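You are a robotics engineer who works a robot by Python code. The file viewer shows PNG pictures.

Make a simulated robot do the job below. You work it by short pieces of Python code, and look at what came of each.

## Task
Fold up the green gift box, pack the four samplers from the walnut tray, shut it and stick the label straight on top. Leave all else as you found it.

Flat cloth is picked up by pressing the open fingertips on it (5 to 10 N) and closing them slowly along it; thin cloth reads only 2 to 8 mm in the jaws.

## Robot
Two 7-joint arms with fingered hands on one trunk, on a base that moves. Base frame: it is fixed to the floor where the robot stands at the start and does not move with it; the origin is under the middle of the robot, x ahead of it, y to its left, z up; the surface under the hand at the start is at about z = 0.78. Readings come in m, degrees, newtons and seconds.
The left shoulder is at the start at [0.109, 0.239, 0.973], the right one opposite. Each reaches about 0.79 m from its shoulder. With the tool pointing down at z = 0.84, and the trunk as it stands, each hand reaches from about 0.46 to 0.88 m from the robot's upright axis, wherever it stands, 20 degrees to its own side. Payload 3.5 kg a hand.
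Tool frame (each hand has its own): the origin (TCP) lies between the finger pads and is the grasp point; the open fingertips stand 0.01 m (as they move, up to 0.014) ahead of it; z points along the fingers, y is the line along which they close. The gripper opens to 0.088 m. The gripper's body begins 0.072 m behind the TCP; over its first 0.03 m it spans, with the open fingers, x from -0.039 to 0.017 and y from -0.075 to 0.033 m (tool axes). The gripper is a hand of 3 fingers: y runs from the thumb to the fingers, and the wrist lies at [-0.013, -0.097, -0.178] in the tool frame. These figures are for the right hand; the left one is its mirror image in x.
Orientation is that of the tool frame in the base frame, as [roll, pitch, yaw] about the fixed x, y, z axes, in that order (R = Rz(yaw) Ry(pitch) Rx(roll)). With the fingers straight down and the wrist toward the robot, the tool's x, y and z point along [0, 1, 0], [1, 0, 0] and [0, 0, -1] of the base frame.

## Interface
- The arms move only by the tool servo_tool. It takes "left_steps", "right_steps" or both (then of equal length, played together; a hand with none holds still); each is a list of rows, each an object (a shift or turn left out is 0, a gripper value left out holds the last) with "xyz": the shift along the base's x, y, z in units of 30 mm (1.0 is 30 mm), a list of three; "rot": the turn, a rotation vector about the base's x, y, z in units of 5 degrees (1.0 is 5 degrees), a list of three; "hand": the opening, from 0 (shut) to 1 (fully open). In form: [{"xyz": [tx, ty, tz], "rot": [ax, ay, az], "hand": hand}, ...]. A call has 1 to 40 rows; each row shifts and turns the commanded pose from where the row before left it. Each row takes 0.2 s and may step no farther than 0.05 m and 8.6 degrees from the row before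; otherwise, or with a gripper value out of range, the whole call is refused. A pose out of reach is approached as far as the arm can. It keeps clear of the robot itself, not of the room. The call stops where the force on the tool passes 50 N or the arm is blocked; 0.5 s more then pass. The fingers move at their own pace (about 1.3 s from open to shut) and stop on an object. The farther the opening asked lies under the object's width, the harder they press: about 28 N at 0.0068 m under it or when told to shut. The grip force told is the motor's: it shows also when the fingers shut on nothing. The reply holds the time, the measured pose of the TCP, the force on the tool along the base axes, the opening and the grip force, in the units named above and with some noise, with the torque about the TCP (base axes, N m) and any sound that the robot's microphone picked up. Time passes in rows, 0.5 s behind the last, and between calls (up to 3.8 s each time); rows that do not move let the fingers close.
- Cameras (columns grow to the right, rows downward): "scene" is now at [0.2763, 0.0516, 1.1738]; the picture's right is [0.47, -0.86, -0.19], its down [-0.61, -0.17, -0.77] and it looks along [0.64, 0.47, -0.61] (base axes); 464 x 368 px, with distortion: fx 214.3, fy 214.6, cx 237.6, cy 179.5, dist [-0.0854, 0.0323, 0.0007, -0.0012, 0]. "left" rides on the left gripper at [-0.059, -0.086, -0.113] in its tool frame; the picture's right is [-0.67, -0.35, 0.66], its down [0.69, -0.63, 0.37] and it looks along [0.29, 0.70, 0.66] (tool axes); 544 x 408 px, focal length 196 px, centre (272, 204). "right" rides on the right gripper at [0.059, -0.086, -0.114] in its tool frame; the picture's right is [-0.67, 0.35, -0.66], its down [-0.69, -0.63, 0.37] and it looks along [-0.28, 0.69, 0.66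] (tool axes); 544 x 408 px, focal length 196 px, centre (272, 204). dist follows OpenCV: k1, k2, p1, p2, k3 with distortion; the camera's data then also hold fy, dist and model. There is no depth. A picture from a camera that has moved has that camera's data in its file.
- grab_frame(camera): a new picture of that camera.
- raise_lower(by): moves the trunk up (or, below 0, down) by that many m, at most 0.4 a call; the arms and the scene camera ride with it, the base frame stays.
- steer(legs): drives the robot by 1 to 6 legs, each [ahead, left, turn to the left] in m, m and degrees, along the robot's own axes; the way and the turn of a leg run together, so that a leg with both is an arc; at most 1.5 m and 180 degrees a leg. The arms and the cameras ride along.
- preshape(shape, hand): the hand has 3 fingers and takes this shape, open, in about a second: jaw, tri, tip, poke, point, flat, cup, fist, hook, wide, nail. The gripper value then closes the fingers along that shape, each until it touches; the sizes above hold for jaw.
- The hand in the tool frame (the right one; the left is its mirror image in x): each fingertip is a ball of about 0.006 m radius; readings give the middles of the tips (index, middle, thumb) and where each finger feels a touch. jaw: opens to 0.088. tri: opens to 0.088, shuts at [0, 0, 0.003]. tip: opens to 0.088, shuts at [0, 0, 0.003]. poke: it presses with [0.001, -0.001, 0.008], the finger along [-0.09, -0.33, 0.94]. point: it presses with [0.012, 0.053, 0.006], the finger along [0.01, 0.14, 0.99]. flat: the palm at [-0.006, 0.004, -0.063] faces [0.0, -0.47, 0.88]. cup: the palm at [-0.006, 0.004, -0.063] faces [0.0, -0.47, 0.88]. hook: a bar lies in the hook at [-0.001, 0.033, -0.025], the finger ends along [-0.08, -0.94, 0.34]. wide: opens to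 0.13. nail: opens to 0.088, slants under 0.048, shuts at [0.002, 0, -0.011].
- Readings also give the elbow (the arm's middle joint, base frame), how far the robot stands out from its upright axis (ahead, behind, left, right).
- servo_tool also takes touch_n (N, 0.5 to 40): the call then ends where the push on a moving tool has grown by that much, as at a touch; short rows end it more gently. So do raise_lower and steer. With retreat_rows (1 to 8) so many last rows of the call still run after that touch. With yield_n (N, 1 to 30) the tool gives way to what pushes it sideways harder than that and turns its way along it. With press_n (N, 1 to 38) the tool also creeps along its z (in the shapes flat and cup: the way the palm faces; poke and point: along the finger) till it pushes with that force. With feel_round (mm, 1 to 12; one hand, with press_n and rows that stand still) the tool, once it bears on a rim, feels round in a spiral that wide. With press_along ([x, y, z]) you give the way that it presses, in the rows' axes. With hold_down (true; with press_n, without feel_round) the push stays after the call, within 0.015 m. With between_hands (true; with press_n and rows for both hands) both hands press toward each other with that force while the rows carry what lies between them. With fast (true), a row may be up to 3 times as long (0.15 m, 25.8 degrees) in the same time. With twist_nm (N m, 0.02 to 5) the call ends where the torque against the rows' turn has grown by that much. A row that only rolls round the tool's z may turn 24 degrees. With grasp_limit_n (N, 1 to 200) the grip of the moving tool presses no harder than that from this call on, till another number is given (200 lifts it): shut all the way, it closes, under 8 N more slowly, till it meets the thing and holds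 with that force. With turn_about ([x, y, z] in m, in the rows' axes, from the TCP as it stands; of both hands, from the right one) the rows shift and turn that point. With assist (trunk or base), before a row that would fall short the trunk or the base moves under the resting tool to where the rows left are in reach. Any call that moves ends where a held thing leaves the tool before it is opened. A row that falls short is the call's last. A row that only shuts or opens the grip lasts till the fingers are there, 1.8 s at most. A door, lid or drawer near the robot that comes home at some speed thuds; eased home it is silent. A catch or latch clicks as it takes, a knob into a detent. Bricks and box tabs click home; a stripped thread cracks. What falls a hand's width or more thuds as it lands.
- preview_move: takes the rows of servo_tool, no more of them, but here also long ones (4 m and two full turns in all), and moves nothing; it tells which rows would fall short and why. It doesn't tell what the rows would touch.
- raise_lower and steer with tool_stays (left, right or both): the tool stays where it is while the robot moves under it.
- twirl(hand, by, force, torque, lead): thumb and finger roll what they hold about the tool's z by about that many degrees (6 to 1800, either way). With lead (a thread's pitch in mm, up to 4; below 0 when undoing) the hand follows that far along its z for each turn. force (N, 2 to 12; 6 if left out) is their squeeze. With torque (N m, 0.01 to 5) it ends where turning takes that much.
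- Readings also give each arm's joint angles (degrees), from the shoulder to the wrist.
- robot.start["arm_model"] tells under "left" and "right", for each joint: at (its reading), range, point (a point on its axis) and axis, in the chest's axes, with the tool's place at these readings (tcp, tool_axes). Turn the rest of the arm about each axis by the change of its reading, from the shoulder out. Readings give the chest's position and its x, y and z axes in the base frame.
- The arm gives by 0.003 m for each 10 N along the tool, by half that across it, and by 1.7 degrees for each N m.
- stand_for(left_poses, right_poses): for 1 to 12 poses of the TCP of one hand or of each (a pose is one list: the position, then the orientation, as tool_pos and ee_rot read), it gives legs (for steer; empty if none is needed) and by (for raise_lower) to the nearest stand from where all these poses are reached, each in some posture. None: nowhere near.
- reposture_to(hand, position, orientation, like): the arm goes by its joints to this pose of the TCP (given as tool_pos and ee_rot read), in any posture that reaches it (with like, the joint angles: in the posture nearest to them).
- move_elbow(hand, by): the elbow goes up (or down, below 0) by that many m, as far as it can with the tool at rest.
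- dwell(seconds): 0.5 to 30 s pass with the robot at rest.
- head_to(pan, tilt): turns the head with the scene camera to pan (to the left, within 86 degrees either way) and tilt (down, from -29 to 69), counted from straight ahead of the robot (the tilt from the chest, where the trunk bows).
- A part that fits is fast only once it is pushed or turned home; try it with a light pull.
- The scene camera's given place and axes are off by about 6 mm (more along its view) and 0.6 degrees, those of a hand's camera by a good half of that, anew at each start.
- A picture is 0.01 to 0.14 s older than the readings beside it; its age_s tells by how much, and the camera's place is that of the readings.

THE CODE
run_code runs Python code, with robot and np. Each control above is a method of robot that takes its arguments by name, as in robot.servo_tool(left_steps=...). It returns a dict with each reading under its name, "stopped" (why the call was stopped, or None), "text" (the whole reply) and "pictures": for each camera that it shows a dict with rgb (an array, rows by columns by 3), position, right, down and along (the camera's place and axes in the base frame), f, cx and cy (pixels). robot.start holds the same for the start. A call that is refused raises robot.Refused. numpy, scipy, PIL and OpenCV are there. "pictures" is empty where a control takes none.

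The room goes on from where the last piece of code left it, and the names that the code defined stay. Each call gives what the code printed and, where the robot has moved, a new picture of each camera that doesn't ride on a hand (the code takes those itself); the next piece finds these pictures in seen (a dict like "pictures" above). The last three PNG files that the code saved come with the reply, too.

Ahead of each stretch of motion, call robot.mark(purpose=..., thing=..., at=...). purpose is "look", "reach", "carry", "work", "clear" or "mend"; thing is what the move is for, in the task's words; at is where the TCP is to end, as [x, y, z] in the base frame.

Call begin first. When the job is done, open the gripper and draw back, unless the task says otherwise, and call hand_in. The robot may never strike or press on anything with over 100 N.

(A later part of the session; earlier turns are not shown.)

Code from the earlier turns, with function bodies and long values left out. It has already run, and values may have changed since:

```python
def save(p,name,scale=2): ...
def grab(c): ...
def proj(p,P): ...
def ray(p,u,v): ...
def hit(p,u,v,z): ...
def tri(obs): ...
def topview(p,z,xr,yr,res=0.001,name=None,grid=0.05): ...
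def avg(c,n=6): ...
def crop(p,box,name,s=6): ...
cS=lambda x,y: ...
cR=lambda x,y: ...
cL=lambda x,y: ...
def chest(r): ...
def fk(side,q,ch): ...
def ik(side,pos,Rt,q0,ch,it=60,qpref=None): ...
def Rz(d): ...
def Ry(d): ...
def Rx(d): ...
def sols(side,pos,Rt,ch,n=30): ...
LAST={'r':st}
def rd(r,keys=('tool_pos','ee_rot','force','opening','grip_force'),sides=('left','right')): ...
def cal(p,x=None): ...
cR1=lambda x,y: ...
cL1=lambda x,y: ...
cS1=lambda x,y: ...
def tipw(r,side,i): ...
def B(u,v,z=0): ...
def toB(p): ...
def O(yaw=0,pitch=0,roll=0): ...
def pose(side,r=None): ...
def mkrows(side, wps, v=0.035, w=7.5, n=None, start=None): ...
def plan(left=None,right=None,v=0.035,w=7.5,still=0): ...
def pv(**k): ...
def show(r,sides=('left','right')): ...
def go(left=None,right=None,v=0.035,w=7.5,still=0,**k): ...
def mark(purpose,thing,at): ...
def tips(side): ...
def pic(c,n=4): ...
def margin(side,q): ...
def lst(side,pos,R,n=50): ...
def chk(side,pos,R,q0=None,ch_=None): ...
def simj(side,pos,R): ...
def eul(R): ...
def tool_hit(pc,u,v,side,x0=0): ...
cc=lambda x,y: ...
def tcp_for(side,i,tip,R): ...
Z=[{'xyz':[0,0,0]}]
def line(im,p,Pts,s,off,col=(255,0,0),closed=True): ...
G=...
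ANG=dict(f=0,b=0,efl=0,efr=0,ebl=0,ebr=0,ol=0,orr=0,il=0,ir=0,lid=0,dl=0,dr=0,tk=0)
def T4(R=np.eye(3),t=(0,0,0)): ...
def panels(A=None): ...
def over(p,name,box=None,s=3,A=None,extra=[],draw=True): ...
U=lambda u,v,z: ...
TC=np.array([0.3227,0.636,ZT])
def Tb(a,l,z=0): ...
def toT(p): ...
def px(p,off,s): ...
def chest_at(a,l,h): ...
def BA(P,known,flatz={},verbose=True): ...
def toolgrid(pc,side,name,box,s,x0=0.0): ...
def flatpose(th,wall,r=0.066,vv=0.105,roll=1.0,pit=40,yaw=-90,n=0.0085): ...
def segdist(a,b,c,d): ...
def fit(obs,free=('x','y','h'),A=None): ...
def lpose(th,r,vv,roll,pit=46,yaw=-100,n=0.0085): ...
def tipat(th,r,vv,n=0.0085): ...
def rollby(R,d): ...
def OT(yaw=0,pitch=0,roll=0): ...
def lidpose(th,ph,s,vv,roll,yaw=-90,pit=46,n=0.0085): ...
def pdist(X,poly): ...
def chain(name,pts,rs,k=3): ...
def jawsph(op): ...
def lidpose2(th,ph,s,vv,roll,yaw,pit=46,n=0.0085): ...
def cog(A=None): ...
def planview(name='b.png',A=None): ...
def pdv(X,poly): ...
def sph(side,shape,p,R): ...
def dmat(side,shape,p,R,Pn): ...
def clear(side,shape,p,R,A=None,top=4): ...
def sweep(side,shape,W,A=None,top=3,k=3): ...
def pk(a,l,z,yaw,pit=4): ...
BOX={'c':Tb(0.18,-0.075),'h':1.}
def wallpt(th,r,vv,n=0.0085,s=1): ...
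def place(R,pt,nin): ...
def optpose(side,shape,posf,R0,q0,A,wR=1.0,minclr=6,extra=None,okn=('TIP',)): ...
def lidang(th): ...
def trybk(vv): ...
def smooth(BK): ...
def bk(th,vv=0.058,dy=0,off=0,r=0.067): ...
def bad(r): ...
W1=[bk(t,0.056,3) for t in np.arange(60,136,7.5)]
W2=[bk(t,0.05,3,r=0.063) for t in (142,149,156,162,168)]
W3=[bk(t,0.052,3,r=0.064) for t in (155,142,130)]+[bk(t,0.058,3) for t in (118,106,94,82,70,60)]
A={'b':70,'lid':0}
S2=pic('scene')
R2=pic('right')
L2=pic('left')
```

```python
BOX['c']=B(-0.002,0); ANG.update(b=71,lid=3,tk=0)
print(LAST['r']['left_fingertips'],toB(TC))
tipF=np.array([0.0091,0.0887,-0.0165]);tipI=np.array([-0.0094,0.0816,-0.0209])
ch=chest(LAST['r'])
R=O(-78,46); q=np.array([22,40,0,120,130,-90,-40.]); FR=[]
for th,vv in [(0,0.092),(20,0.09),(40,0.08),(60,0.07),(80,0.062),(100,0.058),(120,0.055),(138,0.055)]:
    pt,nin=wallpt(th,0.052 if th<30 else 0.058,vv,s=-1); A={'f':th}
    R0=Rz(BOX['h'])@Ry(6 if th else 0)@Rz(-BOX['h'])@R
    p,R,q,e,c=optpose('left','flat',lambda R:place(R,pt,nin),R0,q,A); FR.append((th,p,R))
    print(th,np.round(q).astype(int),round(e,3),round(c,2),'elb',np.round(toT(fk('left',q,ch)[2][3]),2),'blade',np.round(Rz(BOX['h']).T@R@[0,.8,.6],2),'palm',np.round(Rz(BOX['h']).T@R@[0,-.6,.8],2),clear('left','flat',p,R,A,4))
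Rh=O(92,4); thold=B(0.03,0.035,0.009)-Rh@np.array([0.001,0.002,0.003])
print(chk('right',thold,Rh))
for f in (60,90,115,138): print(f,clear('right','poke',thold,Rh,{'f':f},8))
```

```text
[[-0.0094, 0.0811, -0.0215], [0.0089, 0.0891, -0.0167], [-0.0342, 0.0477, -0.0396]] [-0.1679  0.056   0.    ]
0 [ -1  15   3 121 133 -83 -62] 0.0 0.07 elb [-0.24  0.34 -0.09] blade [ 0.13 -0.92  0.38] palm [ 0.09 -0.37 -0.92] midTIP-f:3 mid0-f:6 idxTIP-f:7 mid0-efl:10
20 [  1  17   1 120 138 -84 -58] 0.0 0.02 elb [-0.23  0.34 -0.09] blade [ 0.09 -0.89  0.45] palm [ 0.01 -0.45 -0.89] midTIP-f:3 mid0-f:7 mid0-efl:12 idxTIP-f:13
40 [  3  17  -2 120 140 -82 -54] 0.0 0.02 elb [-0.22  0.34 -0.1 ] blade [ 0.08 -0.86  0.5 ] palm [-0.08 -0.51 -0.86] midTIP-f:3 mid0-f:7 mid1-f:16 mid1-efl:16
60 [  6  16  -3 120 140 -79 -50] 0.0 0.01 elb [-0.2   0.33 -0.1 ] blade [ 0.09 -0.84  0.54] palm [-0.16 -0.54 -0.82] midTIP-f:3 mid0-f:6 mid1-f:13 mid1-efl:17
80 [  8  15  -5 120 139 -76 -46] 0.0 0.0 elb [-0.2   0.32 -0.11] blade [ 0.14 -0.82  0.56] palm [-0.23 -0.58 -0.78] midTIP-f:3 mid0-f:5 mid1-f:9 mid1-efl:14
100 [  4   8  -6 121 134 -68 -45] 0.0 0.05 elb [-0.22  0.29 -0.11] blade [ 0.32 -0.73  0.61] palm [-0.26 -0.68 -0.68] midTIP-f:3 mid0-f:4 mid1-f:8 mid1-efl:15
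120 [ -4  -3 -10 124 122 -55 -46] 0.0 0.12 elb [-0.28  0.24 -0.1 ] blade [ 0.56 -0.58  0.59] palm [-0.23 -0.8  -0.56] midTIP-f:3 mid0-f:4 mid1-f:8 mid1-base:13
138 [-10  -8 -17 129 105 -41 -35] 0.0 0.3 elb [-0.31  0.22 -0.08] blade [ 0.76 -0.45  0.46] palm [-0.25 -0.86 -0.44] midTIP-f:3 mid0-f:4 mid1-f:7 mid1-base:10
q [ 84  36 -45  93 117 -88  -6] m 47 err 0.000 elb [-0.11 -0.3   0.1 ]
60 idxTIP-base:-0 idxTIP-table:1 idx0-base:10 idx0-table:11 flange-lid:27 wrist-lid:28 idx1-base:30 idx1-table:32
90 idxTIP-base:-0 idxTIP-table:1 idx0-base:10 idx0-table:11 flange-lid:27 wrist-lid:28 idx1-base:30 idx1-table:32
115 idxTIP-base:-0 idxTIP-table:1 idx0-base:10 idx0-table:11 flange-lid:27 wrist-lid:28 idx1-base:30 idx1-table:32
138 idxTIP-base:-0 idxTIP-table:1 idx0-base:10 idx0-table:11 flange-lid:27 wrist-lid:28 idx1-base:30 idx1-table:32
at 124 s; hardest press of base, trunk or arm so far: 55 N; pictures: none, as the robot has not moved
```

```python
def fr(th,vv,yaw,pit,roll=0,r=0.054,off=0):
    R=Rz(BOX['h'])@Ry(roll)@Rz(-BOX['h'])@O(yaw,pit); pt,nin=wallpt(th,r,vv,s=-1); return place(R,pt,nin)-nin*off,R
FS=[(0,0.094,-88,46,0,0.052),(10,0.092,-87,46,3,0.052),(20,0.088,-85,44,6,0.053),(30,0.083,-82,41,10,0.054),(40,0.078,-80,38,13,0.056),(50,0.072,-78,34,15,0.058),(60,0.067,-76,30,16,0.06),(72,0.062,-75,25,16,0.06),(84,0.058,-74,20,15,0.06),(96,0.055,-74,15,13,0.06),(108,0.055,-74,11,10,0.06),(120,0.055,-74,8,7,0.06),(132,0.055,-74,6,4,0.06)]
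WF=[fr(*x) for x in FS]
def tipto(u,v,z,R): return (B(u,v,z)-R@tipF,R)
p,R=pose('left')
WA=[tipto(0.125,0.15,0.05,R),tipto(0.11,0.225,0.065,Rz(BOX['h'])@Ry(-25)@Rz(-BOX['h'])@O(-92,35)),tipto(0.0,0.23,0.06,O(-88,28)),tipto(-0.125,0.225,0.04,O(-86,32)),tipto(-0.135,0.215,-0.016,O(-86,44)),fr(*FS[0],off=0.008)]
sweep('left','flat',WA+WF,A=[{}]*len(WA)+[{'f':x[0]} for x in FS],k=1,top=4)
print(robot.preview_move(**plan(left=WA+WF[1:]))['text'])
WR=[(pose('right')[0]+[0,0,0.015],None),(thold+[0,0,0.03]+U(-0.02,0,0),O(75,8)),(thold+[0,0,0.006],Rh)]
sweep('right','poke',WR,k=1)
```

```text
0 1.0 [  71   40   -5   51  148 -121  -85] e0.000 elb [0.11 0.32 0.07] idxTIP-ebl:19 idx0-ebl:21 midTIP-ebl:23 mid0-ebl:25
1 1.0 [  49   52    3   73  149 -104  -65] e0.000 elb [0.04 0.41 0.03] midTIP-ebl:32 thb0-il:33 thbTIP-il:33 idxTIP-ebl:39
2 1.0 [ 22  65  10 104 153 -92 -40] e0.000 elb [-0.06  0.49  0.06] thbTIP-il:50 thb0-il:51 midTIP-il:52 idxTIP-il:52
3 1.0 [ -9  54  27 127 151 -86 -45] e0.000 elb [-0.2   0.51  0.04] midTIP-efl:46 idxTIP-efl:51 mid0-efl:56 midTIP-il:58
4 1.0 [ -7  41  16 117 151 -91 -59] e0.000 elb [-0.22  0.46 -0.02] midTIP-efl:26 idxTIP-efl:36 mid0-efl:37 idx0-efl:46
5 1.0 [  3  32  -1 125 129 -78 -52] e0.000 elb [-0.19  0.41 -0.07] midTIP-f:11 mid0-f:11 mid0-efl:12 mid1-efl:12
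6 1.0 [  3  33   0 126 129 -77 -51] e0.000 elb [-0.19  0.41 -0.06] midTIP-f:3 mid0-f:3 mid0-efl:4 mid1-efl:4
7 1.0 [  3  34   0 129 128 -75 -47] e0.000 elb [-0.19  0.42 -0.06] midTIP-f:3 mid0-f:3 mid0-efl:4 mid1-efl:5
8 1.0 [  2  36   0 133 124 -71 -40] e0.000 elb [-0.19  0.43 -0.05] midTIP-f:3 mid0-f:3 mid1-efl:4 mid0-efl:4
9 1.0 [  2  40   0 139 117 -67 -28] e0.000 elb [-0.18  0.44 -0.04] midTIP-f:3 mid0-f:3 mid1-efl:3 mid1-f:4
10 1.0 [  4  44   0 142 112 -65 -17] e0.005 elb [-0.16  0.45 -0.03] mid1-f:2 mid1-efl:2 mid0-f:2 midTIP-f:3
11 1.0 [  9  49   0 142 108 -65  -4] e0.030 elb [-0.13  0.47 -0.02] mid1-f:2 mid0-f:2 mid1-efl:2 midTIP-f:3
12 1.0 [ 14  54  -1 142 106 -66   8] e0.046 elb [-0.1   0.47  0.  ] mid1-f:2 mid0-f:2 mid1-efl:3 midTIP-f:3
13 1.0 [ 23  59  -3 142 107 -69  18] e0.042 elb [-0.06  0.47  0.02] midTIP-f:3 mid0-f:3 mid1-f:3 mid1-efl:5
14 1.0 [ 33  63  -6 142 109 -73  26] e0.031 elb [-0.02  0.47  0.05] midTIP-f:3 mid0-f:3 mid1-f:5 mid1-efl:11
15 1.0 [ 42  65 -11 142 112 -77  29] e0.012 elb [0.01 0.46 0.07] midTIP-f:3 mid0-f:4 mid1-f:8 mid1-efl:17
16 1.0 [ 47  66 -14 142 113 -80  30] e0.000 elb [0.03 0.45 0.08] midTIP-f:3 mid0-f:6 mid1-f:12 idxTIP-f:23
17 1.0 [ 51  66 -17 140 112 -83  30] e0.000 elb [0.04 0.45 0.09] midTIP-f:3 mid0-f:7 mid1-f:17 idxTIP-f:22
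18 1.0 [ 53  65 -18 139 110 -84  30] e0.000 elb [0.04 0.44 0.09] midTIP-f:3 mid0-f:9 idxTIP-f:20 mid1-f:21
left hand would fall short: row 28, 29, 30 (row 28: joint 4 at its end (1 is at the shoulder); short by 0.012 m and 4.0 degrees; another posture of the arm reaches the last pose; with assist the robot looks for a place from which the rows are in reach)
left fingertips at the last pose, as now bent (base frame): [[0.427, 0.65, 0.838], [0.447, 0.649, 0.834], [0.392, 0.673, 0.856]]
0 1.0 [ 88  45 -66 139  57 -97 102] e0.000 elb [ 0.01 -0.39  0.13] idxTIP-base:13 idxTIP-table:14 idx0-base:24
1 1.0 [101  54 -69 109 107 -54  11] e0.000 elb [ 0.   -0.41  0.2 ] idxTIP-base:30 idxTIP-table:32 idx0-base:40
2 1.0 [ 99  46 -68  94 127 -67 -16] e0.000 elb [ 0.02 -0.38  0.18] idxTIP-base:6 idxTIP-table:7 idx0-base:16
at 124 s; hardest press of base, trunk or arm so far: 55 N; pictures: scene
```

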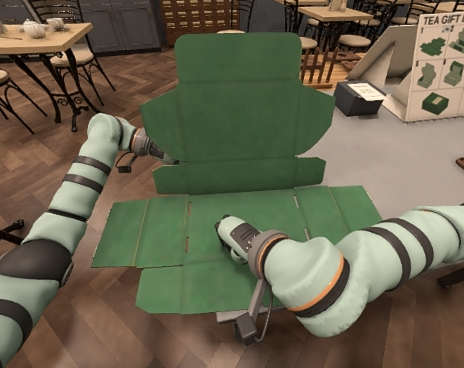

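```python
FS=[(0,0.094,-90,47,0,0.052),(10,0.093,-90,47,8,0.052),(20,0.09,-90,47,16,0.053),(30,0.086,-90,47,23,0.054),(40,0.082,-89,46,29,0.056),(50,0.078,-88,43,33,0.058),(60,0.073,-87,39,35,0.06),(72,0.068,-86,33,35,0.06),(84,0.063,-85,27,32,0.06),(96,0.058,-83,21,27,0.06),(108,0.055,-81,15,20,0.06),(120,0.055,-79,11,12,0.06),(132,0.055,-78,8,6,0.06)]
WF=[fr(*x) for x in FS]
WA[-1]=fr(*FS[0],off=0.008)
sweep('left','flat',WA+WF,A=[{}]*len(WA)+[{'f':x[0]} for x in FS],k=1,top=4)
print(robot.preview_move(**plan(left=WA+WF[1:]))['text'])
```

```text
0 1.0 [  71   40   -5   51  148 -121  -85] e0.000 elb [0.11 0.32 0.07] idxTIP-ebl:19 idx0-ebl:21 midTIP-ebl:23 mid0-ebl:25
1 1.0 [  49   52    3   73  149 -104  -65] e0.000 elb [0.04 0.41 0.03] midTIP-ebl:32 thb0-il:33 thbTIP-il:33 idxTIP-ebl:39
2 1.0 [ 22  65  10 104 153 -92 -40] e0.000 elb [-0.06  0.49  0.06] thbTIP-il:50 thb0-il:51 midTIP-il:52 idxTIP-il:52
3 1.0 [ -9  54  27 127 151 -86 -45] e0.000 elb [-0.2   0.51  0.04] midTIP-efl:46 idxTIP-efl:51 mid0-efl:56 midTIP-il:58
4 1.0 [ -7  41  16 117 151 -91 -59] e0.000 elb [-0.22  0.46 -0.02] midTIP-efl:26 idxTIP-efl:36 mid0-efl:37 idx0-efl:46
5 1.0 [  5  33  -1 123 132 -79 -53] e0.000 elb [-0.18  0.41 -0.07] midTIP-f:11 mid0-f:11 mid0-efl:12 idxTIP-f:13
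6 1.0 [  5  33  -1 124 132 -79 -52] e0.000 elb [-0.18  0.41 -0.07] midTIP-f:3 mid0-f:3 mid0-efl:4 idxTIP-f:5
7 1.0 [  4  36  -2 127 133 -76 -44] e0.000 elb [-0.18  0.42 -0.06] midTIP-f:3 mid0-f:3 mid0-efl:4 mid1-efl:5
8 1.0 [  4  39  -3 129 133 -73 -37] e0.000 elb [-0.17  0.43 -0.05] midTIP-f:3 mid0-f:3 mid0-efl:4 mid1-efl:5
9 1.0 [  5  41  -4 131 134 -71 -29] e0.000 elb [-0.17  0.44 -0.04] midTIP-f:3 mid0-f:3 mid1-efl:5 mid0-efl:5
10 1.0 [  6  44  -4 133 132 -67 -21] e0.000 elb [-0.16  0.45 -0.03] midTIP-f:3 mid0-f:3 mid1-efl:4 mid1-f:5
11 1.0 [  9  49  -4 135 131 -65 -13] e0.000 elb [-0.13  0.46 -0.02] midTIP-f:3 mid0-f:3 mid1-f:3 mid1-efl:3
12 1.0 [ 14  54  -5 136 131 -64  -5] e0.000 elb [-0.1   0.47 -0.  ] mid1-f:0 mid1-efl:1 mid0-f:1 midroot-efl:1
13 1.0 [ 22  59  -7 135 132 -66   2] e0.000 elb [-0.06  0.48  0.02] midroot-efl:-4 palm-efl:-4 mid1-efl:-3 mid1-f:-2
14 1.0 [ 31  63 -10 133 133 -69   6] e0.000 elb [-0.03  0.47  0.05] midroot-efl:-5 mid1-efl:-5 mid1-f:-4 palm-efl:-2
15 1.0 [ 40  66 -14 133 131 -71  11] e0.000 elb [0.   0.47 0.07] mid1-f:-0 mid0-f:1 mid1-efl:2 midTIP-f:3
16 1.0 [ 47  69 -18 133 126 -74  15] e0.000 elb [0.03 0.46 0.09] midTIP-f:3 mid0-f:3 mid1-f:5 mid1-efl:12
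17 1.0 [ 51  70 -20 134 120 -75  18] e0.000 elb [0.03 0.46 0.1 ] midTIP-f:3 mid0-f:6 mid1-f:12 mid1-efl:22
18 1.0 [ 53  69 -21 135 114 -77  19] e0.000 elb [0.04 0.45 0.1 ] midTIP-f:3 mid0-f:8 mid1-f:18 idxTIP-f:20
every row is in reach
left fingertips at the last pose, as now bent (base frame): [[0.427, 0.652, 0.839], [0.447, 0.649, 0.834], [0.394, 0.678, 0.856]]
at 124 s; hardest press of base, trunk or arm so far: 55 N; pictures: scene
```

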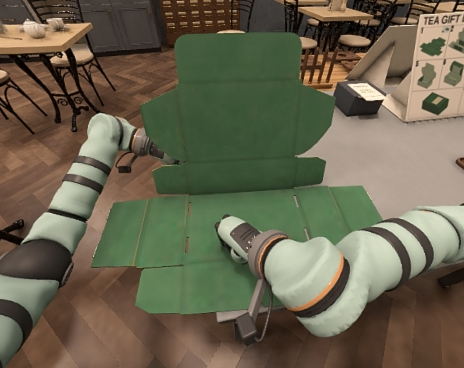

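```python
FS[7]=(72,0.069,-84,35,36,0.06);FS[8]=(84,0.064,-82.5,28,33,0.06)
WF=[fr(*x) for x in FS]
a=plan(left=WA,right=WR,v=0.04); pr=robot.preview_move(**a); print(pr['text'])
if 'every row is in reach' in pr['text']:
    mark('reach','green gift box, front wall',WA[-1][0])
    r=show(robot.servo_tool(**a)); print(tips('left'),tips('right'))
    if not bad(r) and r['right_elbow'][2]>0.875:
        mark('work','green gift box, hold the base',thold)
        r=show(robot.servo_tool(right_steps=[{'xyz':[0,0,-0.08]}]*2+Z*2,press_n=14,press_along=[0,0,-1],hold_down=True)); print(tips('right'))
    S2=pic('scene');R2=pic('right');over(S2,'a.png',s=3);over(R2,'c.png',s=2)
```

```text
every row is in reach
left fingertips at the last pose, as now bent (base frame): [[0.338, 0.686, 0.764], [0.357, 0.679, 0.767], [0.309, 0.719, 0.752]]
right fingertips at the last pose, as now bent (base frame): [[0.523, 0.636, 0.79], [0.533, 0.629, 0.831], [0.52, 0.627, 0.827]]
t 128.6 stopped: None
  left box [-140.5  144.3  -89.6] F [ 0.4 -0.2  0.1] open 0.0001 grip 0.0 q [3.7, 29.2, 1.3, 124.2, 131.4, -83.5, -50.5] elb [0.0517, 0.9871, 0.7034]
  right box [30.8 32.1 12.3] F [-0.5 -0.3 -0.3] open 0.0 grip 0.1 q [95.2, 44.9, -62.4, 94.9, 123.4, -70.8, -13.2] elb [0.4227, 0.2666, 0.9422]
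  | left joints allow a turn about the tool's z of: [170.0, -60.0]
  | right joints allow a turn about the tool's z of: [160.0, -70.0]
  | hardest press of base, trunk or arm so far: 55 N
  | stops so far: 1
[[-149.9  104.8  -15.6]
 [-131.5   95.9  -12.9]
 [-174.8  140.7  -27.8]] [[29.8 33.   9.5]
 [39.4 26.3 51.3]
 [26.5 26.1 46.7]]
t 129.7 stopped: None
  left box [-140.7  144.3  -89.7] F [ 0.2 -0.1  0.3] open 0.0001 grip 0.1 q [3.9, 29.1, 1.2, 123.9, 131.4, -83.5, -50.6] elb [0.0508, 0.9864, 0.7042]
  right box [30.7 32.6 11.3] F [ 0.7  1.8 16.5] open 0.0 grip 0.0 q [95.0, 44.6, -62.4, 94.6, 123.2, -70.6, -13.3] elb [0.4225, 0.2702, 0.9396]
  | left_mean force: [-0.26, -0.29, -0.36]
  | right_mean force: [0.09, 2.11, 17.83]
  | right_still pressing with: 14
  | right_touch: [[0.0041, 0.0026, 0.0083], -, -]
  | right joints allow a turn about the tool's z of: [160.0, -70.0]
  | hardest press of base, trunk or arm so far: 55 N
  | stops so far: 1
[[28.5 31.4  9.3]
 [39.2 26.8 50.3]
 [26.3 26.6 45.7]]
at 130 s; hardest press of base, trunk or arm so far: 55 N; pictures: scene, a.png, c.png
```

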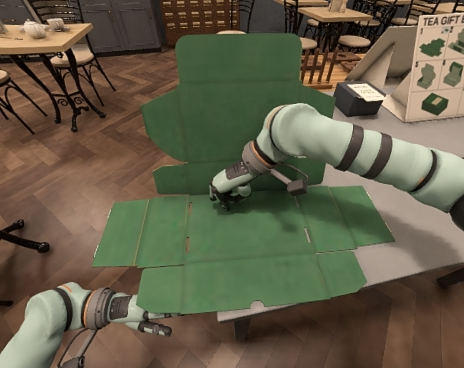

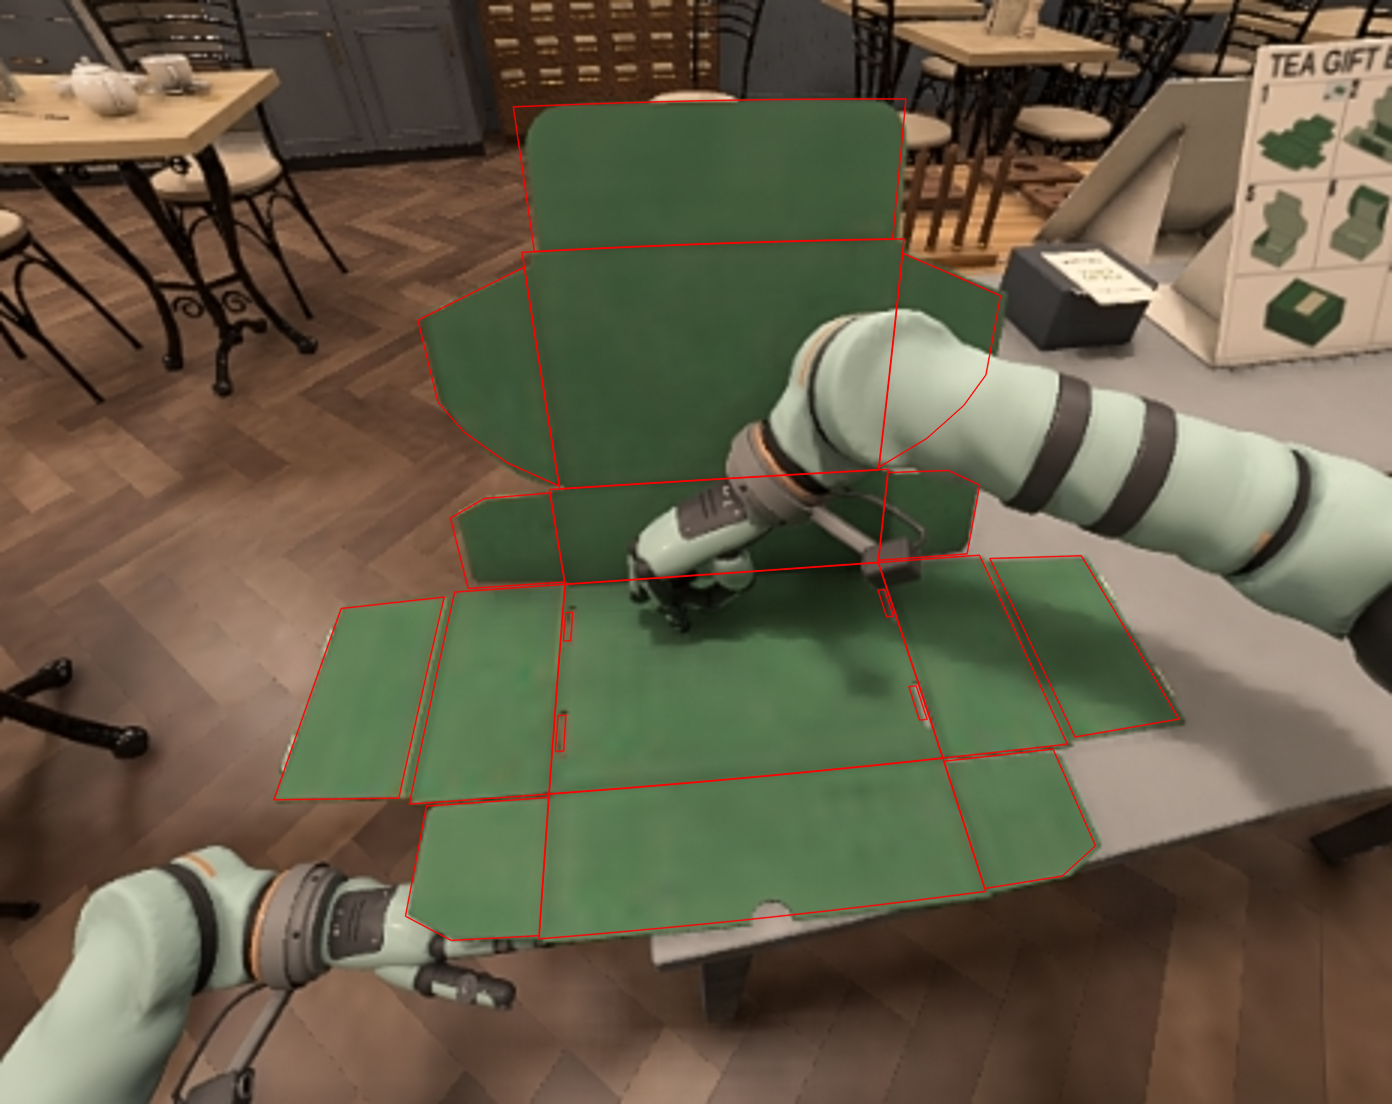

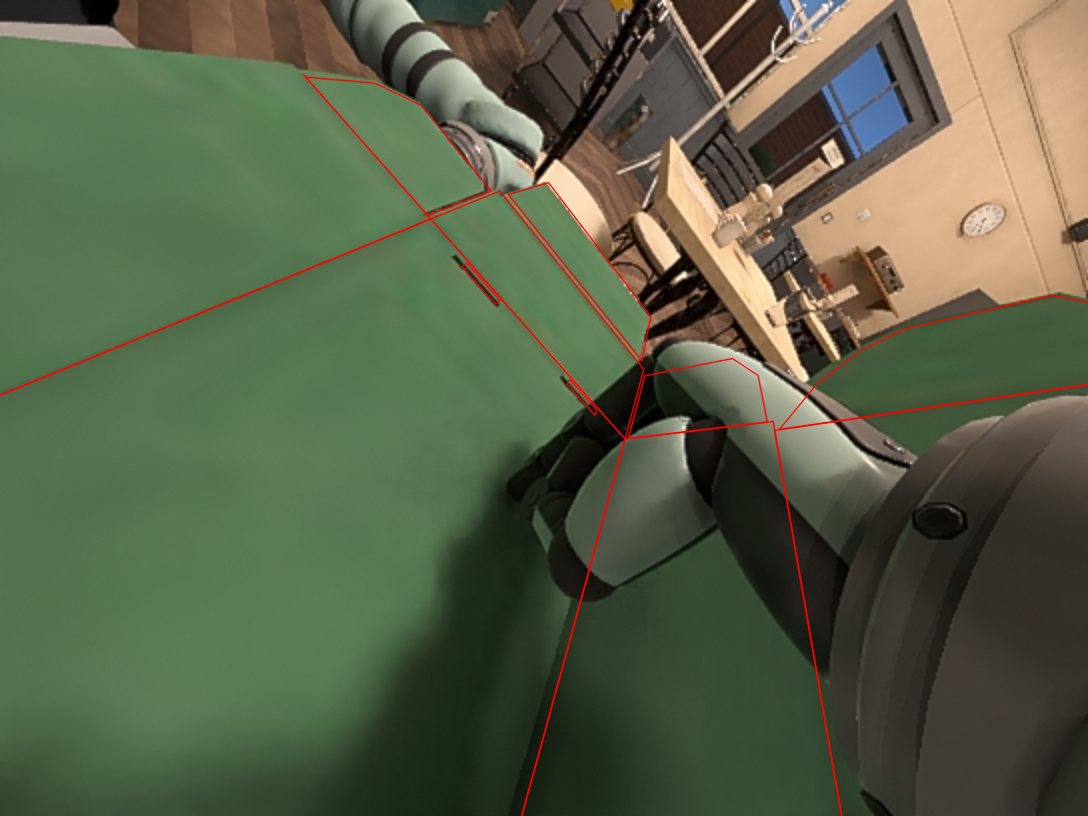

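```python
mark('work','green gift box, front wall',WF[-1][0])
r=go(left=WF[1:],v=0.011,w=8); print(tips('left'),tips('right'))
if not bad(r):
    r=go(left=[fr(138,0.055,-78,8,6,0.06),fr(146,0.055,-78,8,6,0.06)],v=0.002,touch_n=3,still=3); print(tips('left'))
A={'f':138}
S2=pic('scene');R2=pic('right');over(S2,'a.png',s=3,A=A);over(R2,'c.png',s=2,A=A)
```

```text
t 134.8 stopped: stopped in row 24 (right hand): the force on the tool passed its limit at 51 N (the readings are from after the stop); the commanded pose is now the measured one
  left box [-90.3 135.1  28.3] F [-0.3  0.   0.6] open 0.0806 grip 0.0 q [47.5, 65.4, -14.6, 136.1, 119.2, -79.6, 20.3] elb [0.2544, 1.0869, 0.8544]
  right box [40.4 30.9 38.7] F [ 0.  -0.9  0.8] open 0.0 grip 0.1 q [98.0, 45.7, -61.0, 94.2, 125.5, -72.6, -11.8] elb [0.4253, 0.2714, 0.9559]
  | right_touch: [[0.0032, 0.0108, 0.0099], -, -]
  | left joints allow a turn about the tool's z of: [70.0, -20.0]
  | hardest press of base, trunk or arm so far: 55 N
  | stops so far: 2, the hardest at 51 N
  | stopped in row 24 (right hand): the force on the tool passed its limit at 51 N (the readings are from after the stop); the commanded pose is now the measured one
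[[ -78.6   59.8   63.9]
 [ -56.3   53.7   60.8]
 [-105.8   91.3   81.7]] [[39.6 38.  34.8]
 [48.3 24.7 77.8]
 [35.4 24.6 73. ]]
at 135 s; hardest force stop 51 N; hardest press of base, trunk or arm so far: 55 N; pictures: scene, a.png, c.png
```

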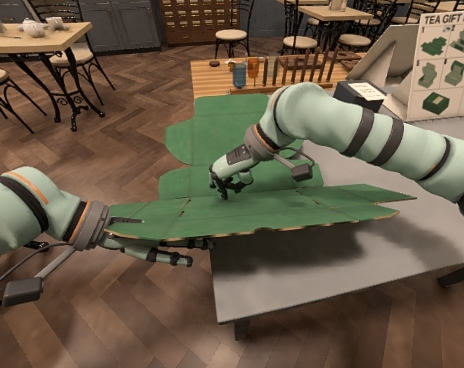

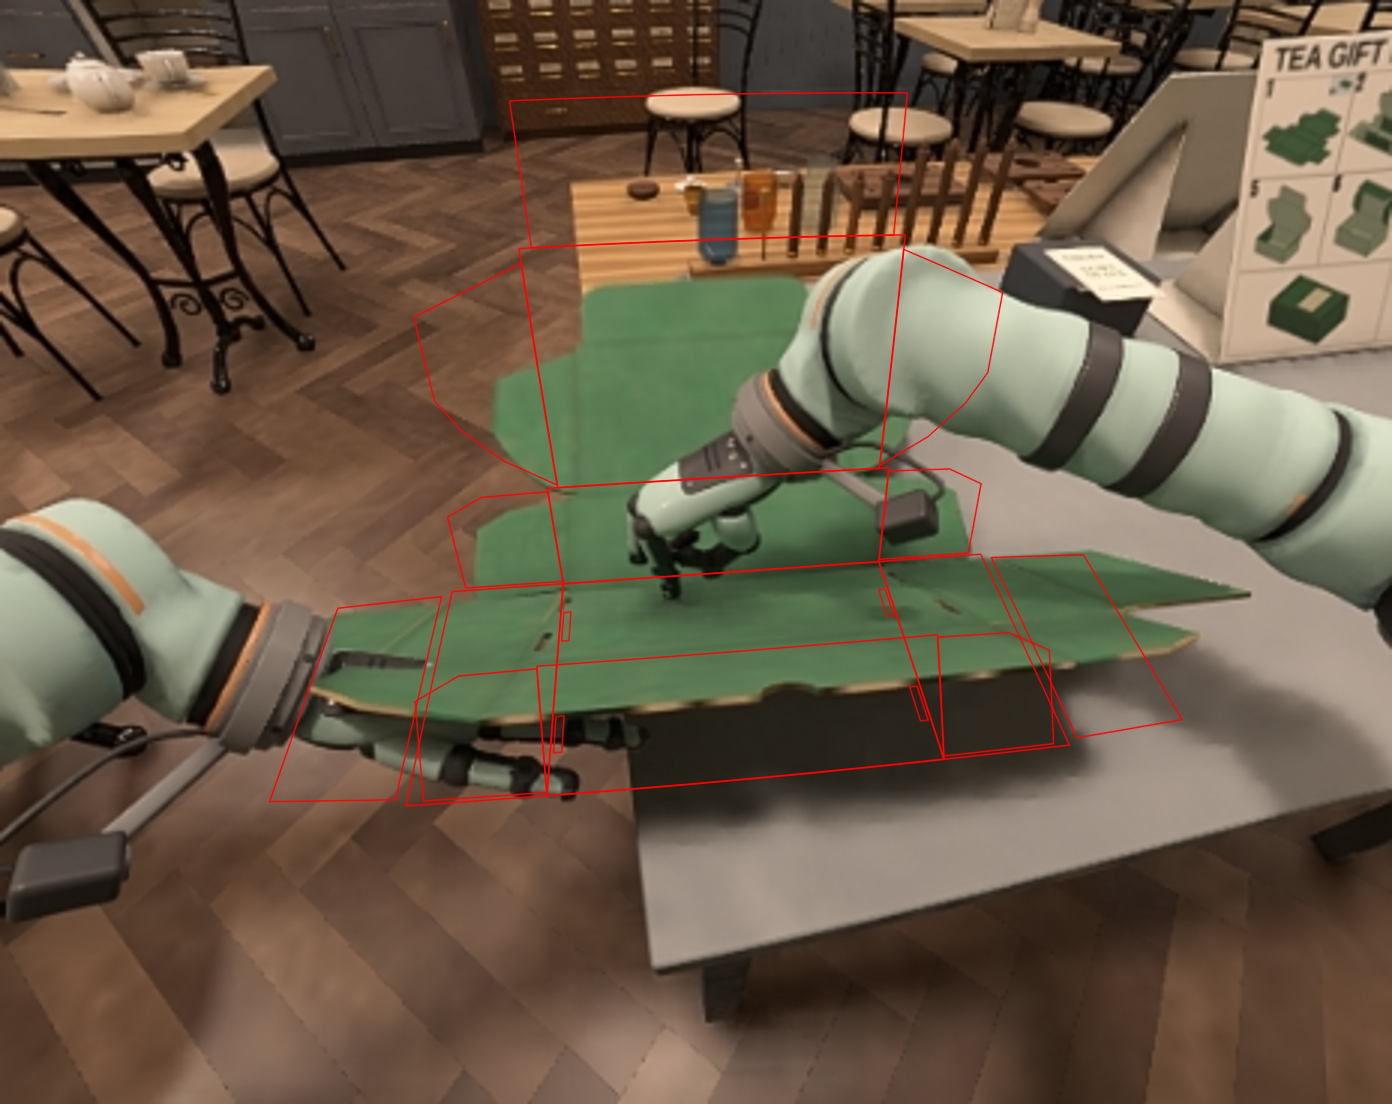

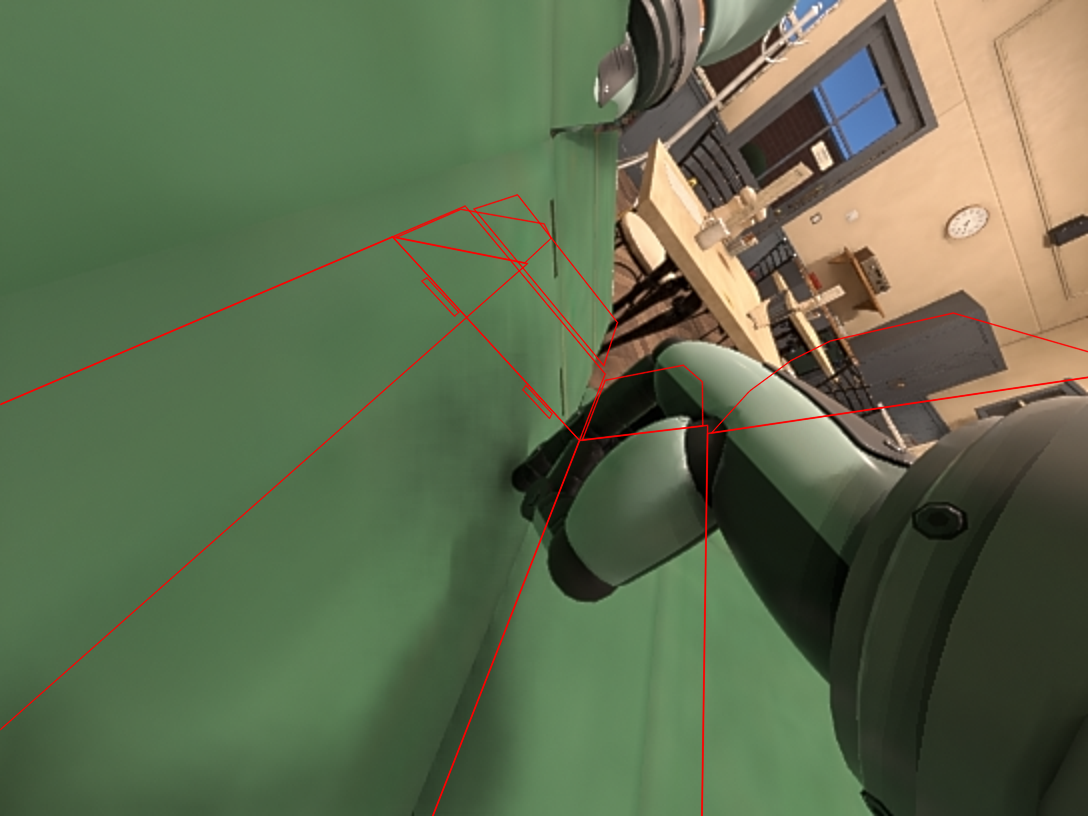

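```python
import inspect
ps=pic('scene'); pl=pic('left'); pr=pic('right')
print(BOX,ANG)
```

```text
{'c': array([0.4957, 0.5984, 0.78  ]), 'h': 6.166613933473748} {'f': 0, 'b': 71, 'efl': 0, 'efr': 0, 'ebl': 0, 'ebr': 0, 'ol': -0.28529183545624665, 'orr': 0, 'il': 0, 'ir': 0, 'lid': 3, 'dl': 0, 'dr': 0, 'tk': 0}
at 135 s; hardest press of base, trunk or arm so far: 55 N; pictures: none, as the robot has not moved
```

```python
print(G)
from PIL import Image
for nm,p in [('s',ps),('l',pl),('r',pr)]:
    im=Image.fromarray(np.clip(p['rgb'],0,255).astype(np.uint8)); im=im.resize((im.width*2,im.height*2),Image.LANCZOS); im.save('cur_%s.png'%nm)
```

```text
{'a': 0.078, 'b': 0.118, 'hf': 0.0755, 'hb': 0.0765, 'ho': 0.0815, 'st': 0.007, 'hi': 0.0752, 'ear': 0.071, 'lid': 0.151, 'lb': 0.111, 'tuck': 0.071, 'tb': 0.104, 't': 0.0028}
at 135 s; hardest press of base, trunk or arm so far: 55 N; pictures: cur_s.png, cur_l.png, cur_r.png
```

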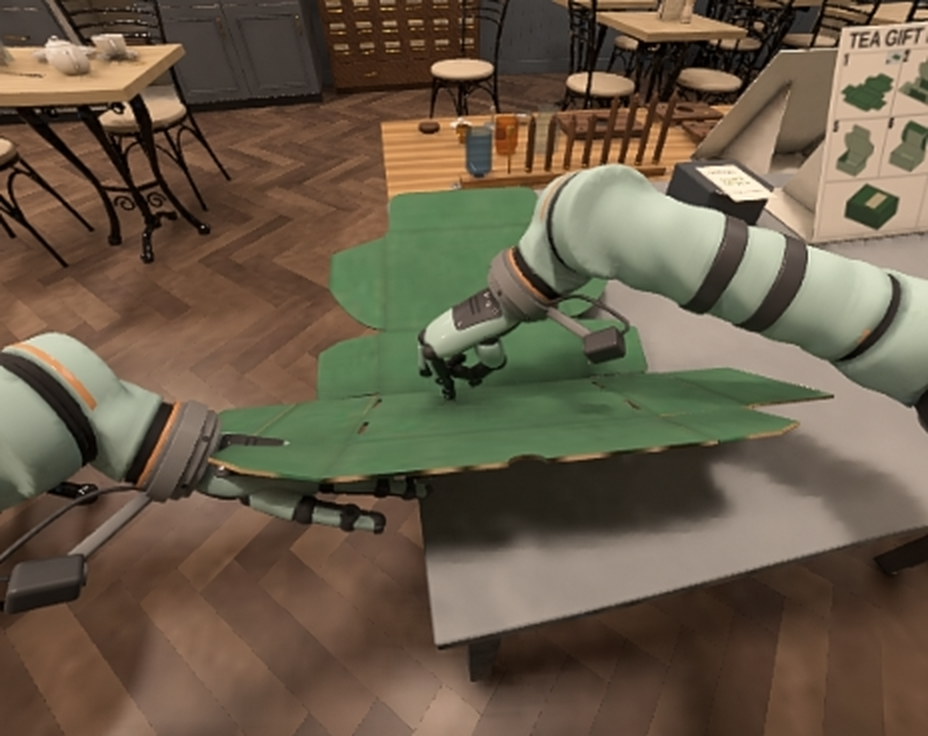

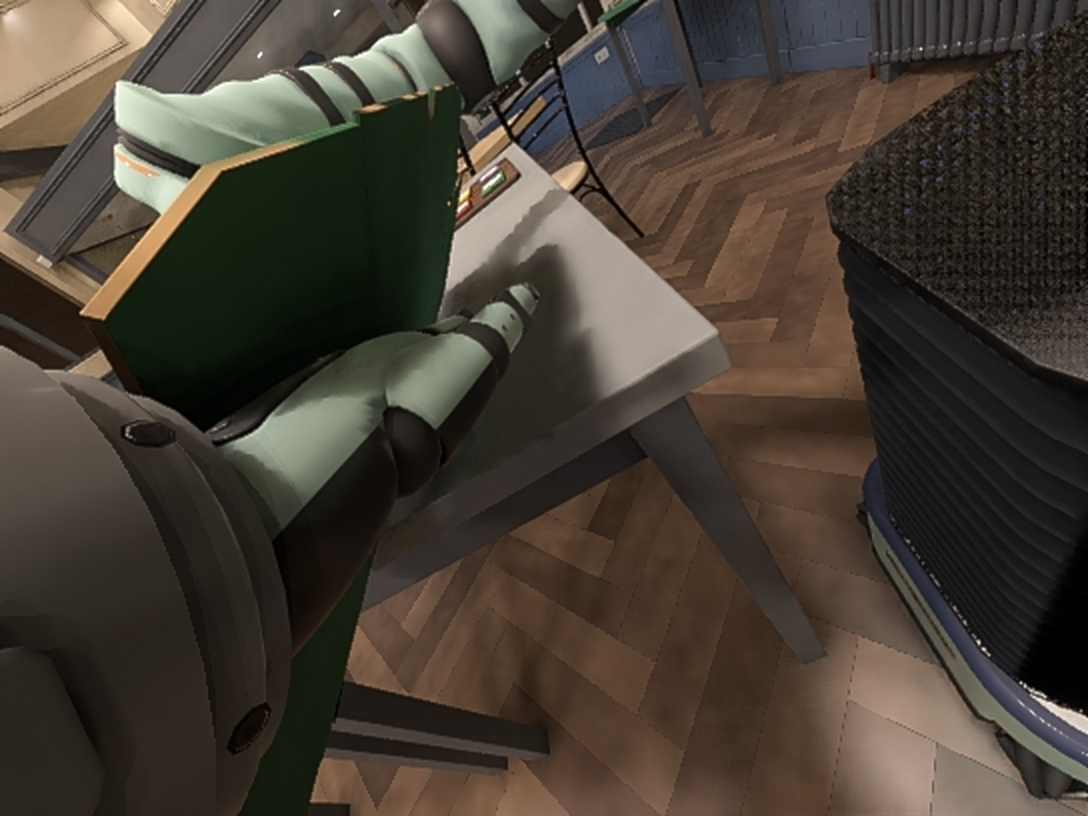

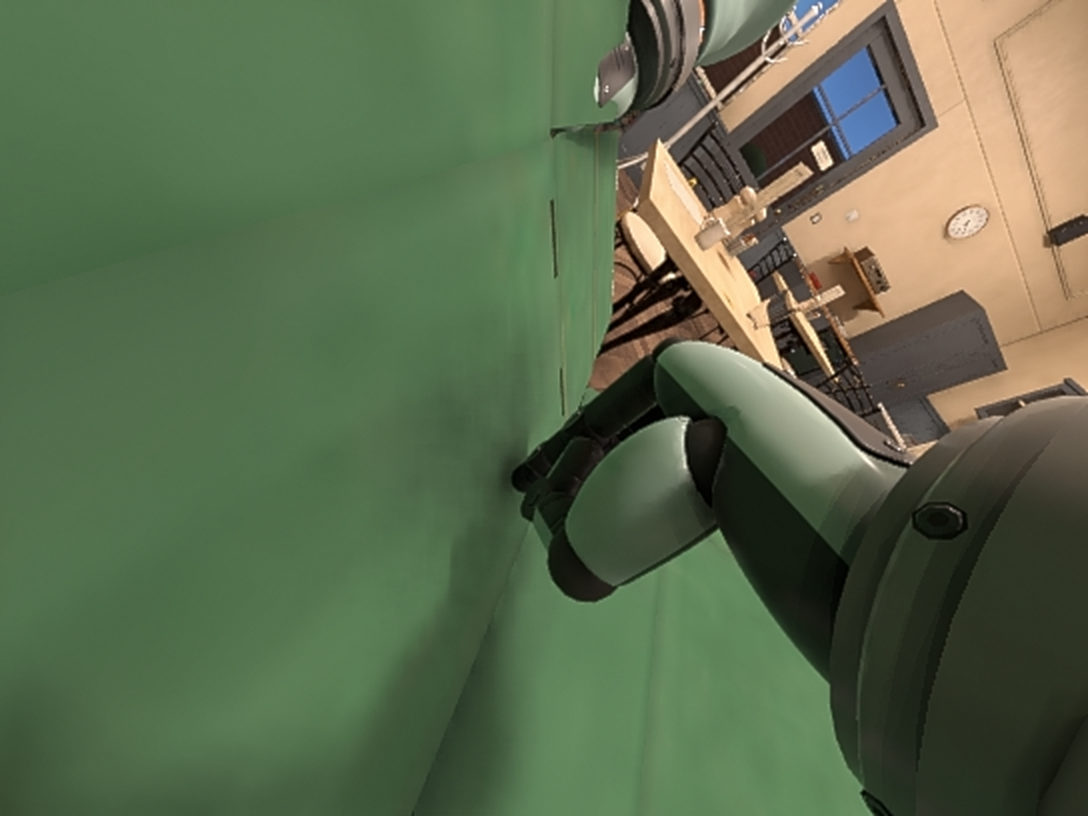

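```python
crop(ps,(60,150,260,290),'c1.png',6)
crop(ps,(220,150,440,260),'c2.png',6)
crop(pr,(230,0,400,230),'c3.png',5)
print(tips('left'),tips('right'))
print([ (np.round(toB(w[0])*1000), np.round(eul(w[1]))) for w in WF])
```

```text
[[ -78.6   59.8   63.9]
 [ -56.3   53.7   60.8]
 [-105.8   91.3   81.7]] [[39.6 38.  34.8]
 [48.3 24.7 77.8]
 [35.4 24.6 73. ]]
[(array([-139.,  142.,  -82.]), array([133.,   0.,   6.])), (array([-150.,  141.,  -71.]), array([133.,   8.,   6.])), (array([-160.,  138.,  -58.]), array([133.,  16.,   6.])), (array([-167.,  134.,  -44.]), array([133.,  23.,   6.])), (array([-172.,  132.,  -29.]), array([135.,  29.,   7.])), (array([-171.,  131.,  -13.]), array([138.,  33.,   9.])), (array([-165.,  131.,    1.]), array([143.,  35.,  10.])), (array([-155.,  131.,   14.]), array([149.,  36.,  14.])), (array([-139.,  133.,   24.]), array([157.,  33.,  15.])), (array([-118.,  133.,   30.]), array([163.,  27.,  14.])), (array([-101.,  134.,   33.]), array([168.,  20.,  16.])), (array([-87., 136.,  32.]), array([171.,  12.,  17.])), (array([-74., 137.,  27.]), array([173.,   6.,  18.]))]
at 135 s; hardest press of base, trunk or arm so far: 55 N; pictures: c1.png, c2.png, c3.png
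```

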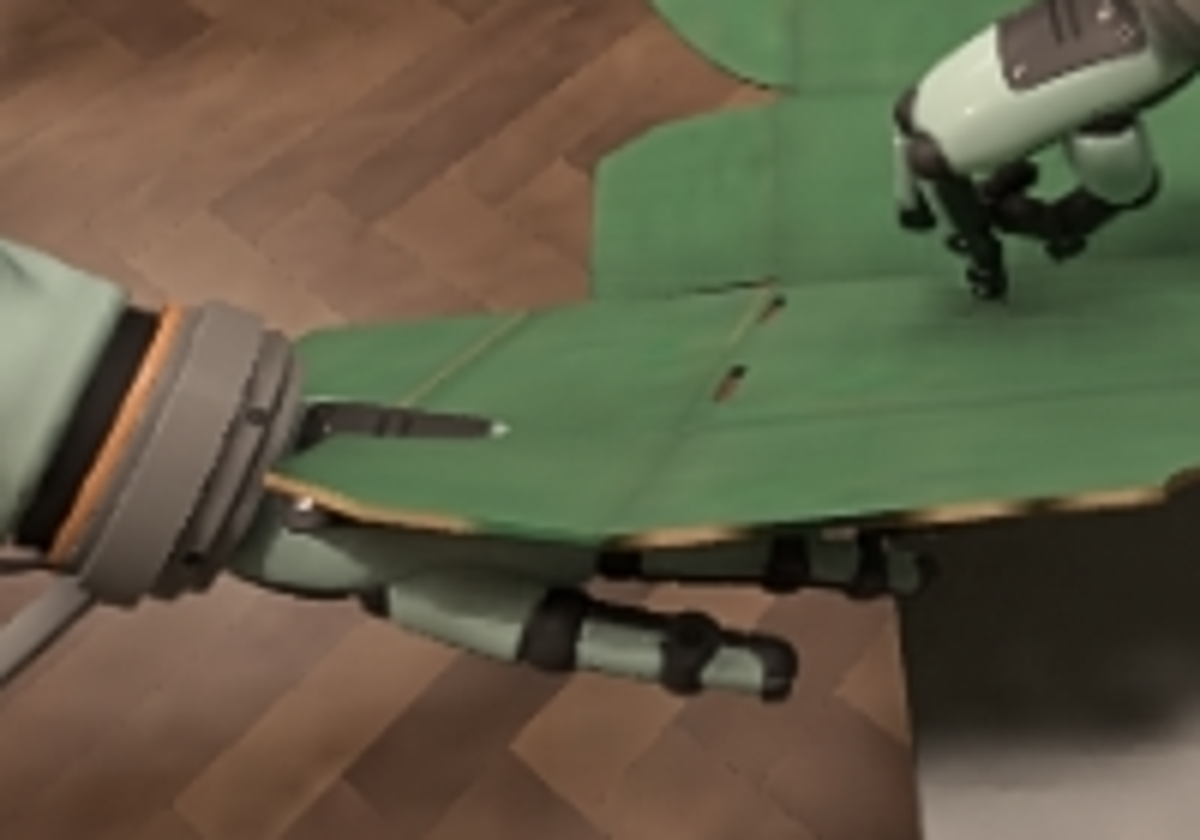

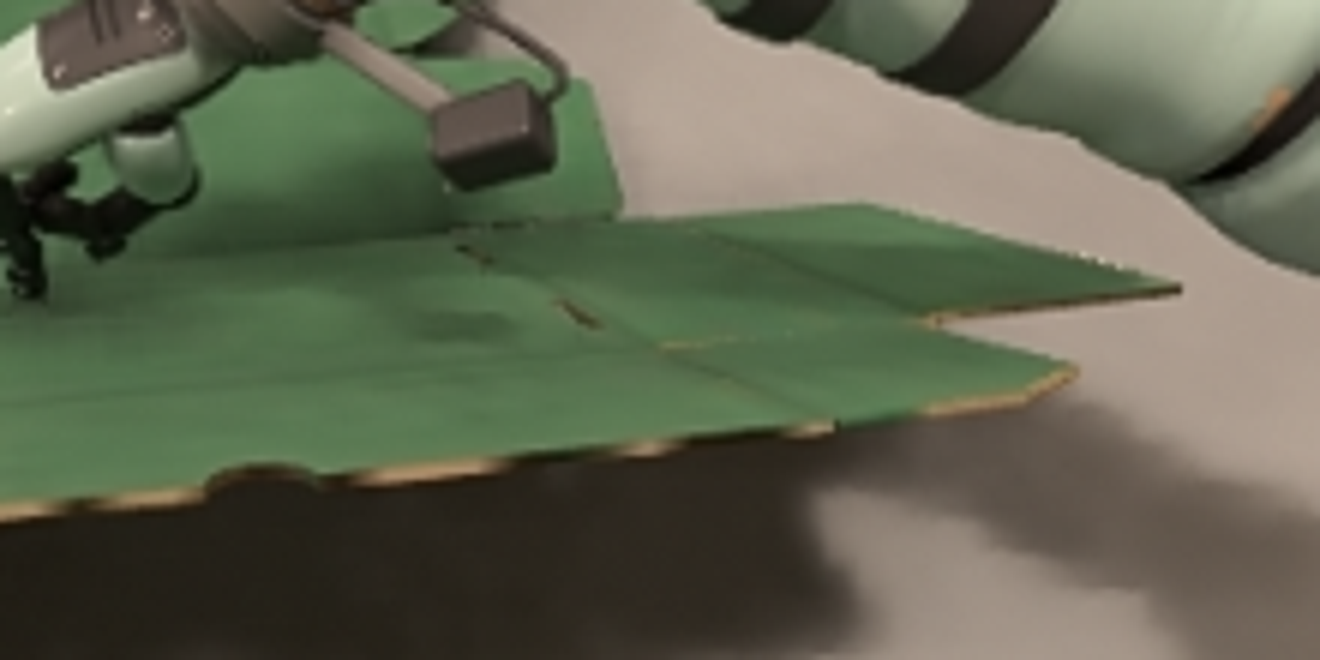

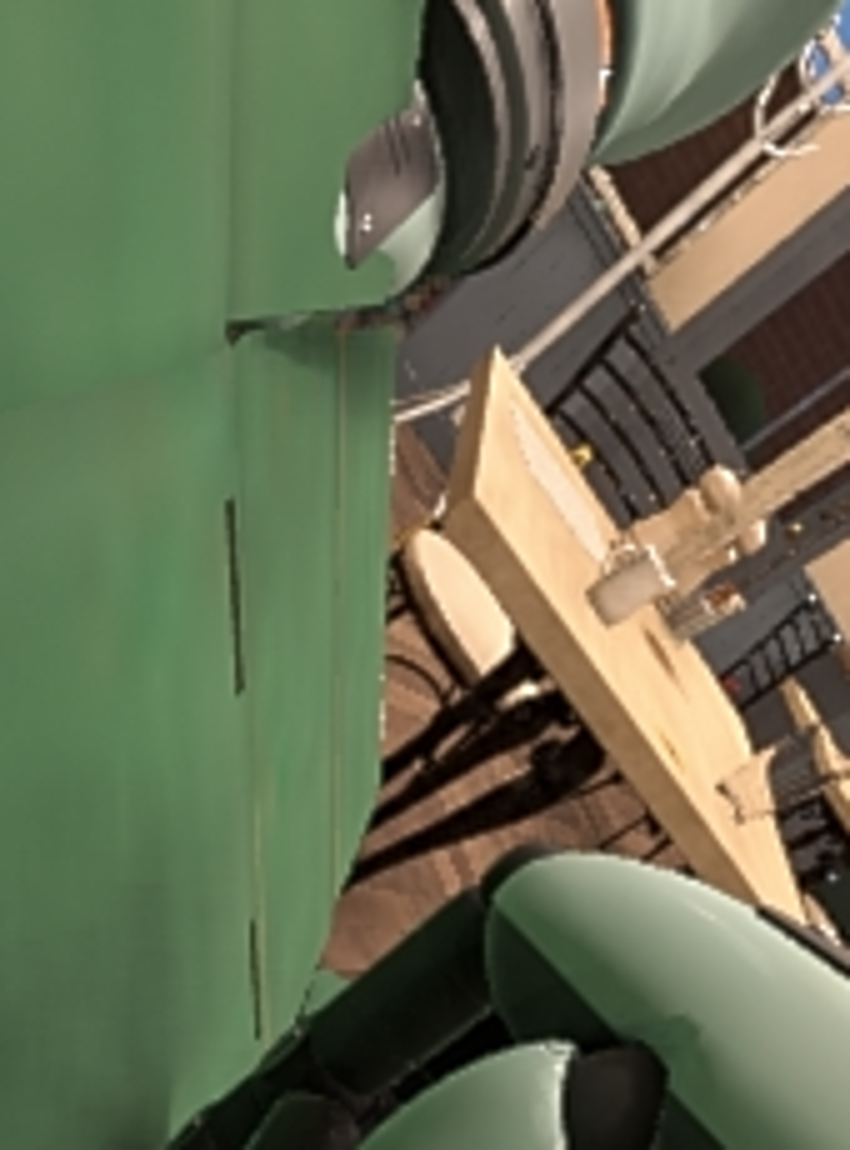

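```python
src=inspect.getsource(panels)
src=src.replace("W=T4(Rz(BOX['h']),BOX['c']+[0,0,g['t']])","W=T4(Rz(BOX['h']),BOX['c']+[0,0,g['t']])@T4(Ry(A.get('tilt',0)),(a,0,0))@T4(Rx(A.get('roll',0)),(-a,0,0))")
exec(src); PANELS_SRC=src
ANG['tilt']=25;ANG['roll']=0
BOX0={'c':BOX['c'].copy(),'h':BOX['h']}
obs=[(ps,363.3,184.2,'ir',2),(ps,417,198.2,'ir',1),(ps,359.2,221.3,'f',1),(ps,330.3,208,'base',0),(ps,295,188.3,'base',3),(ps,189.7,197.2,'base',2),(ps,162,240.8,'f',2),
     (ps,60+785/6,150+92/6,'b',2)]
fit(obs,('x','y','h','tilt','f','b'))
over(ps,'o1.png',(80,70,440,290),3); over(pr,'o2.png',None,2); over(pl,'o3.png',None,2)
print(np.round(toT(BOX['c']),3), tips('left'),tips('right'))
print(cog() if 'cog' in globals() else '')
```

```text
{'x': 490.5, 'y': 590.7, 'h': 6.8, 'tilt': 38.4, 'f': 4.8, 'b': 55.6} res [1.3 0.3 1.1 0.6 0.6 0.8 0.7 1. ]
[ 0.155 -0.079  0.   ] [[-71.7  67.7  63.9]
 [-49.6  61.4  60.8]
 [-98.6  99.6  81.7]] [[46.2 44.5 34.8]
 [54.7 31.2 77.8]
 [41.8 31.2 73. ]]
(array([0.579 , 0.6013, 0.8392]), np.float64(0.20142059999999998))
at 135 s; hardest press of base, trunk or arm so far: 55 N; pictures: o1.png, o2.png, o3.png
```

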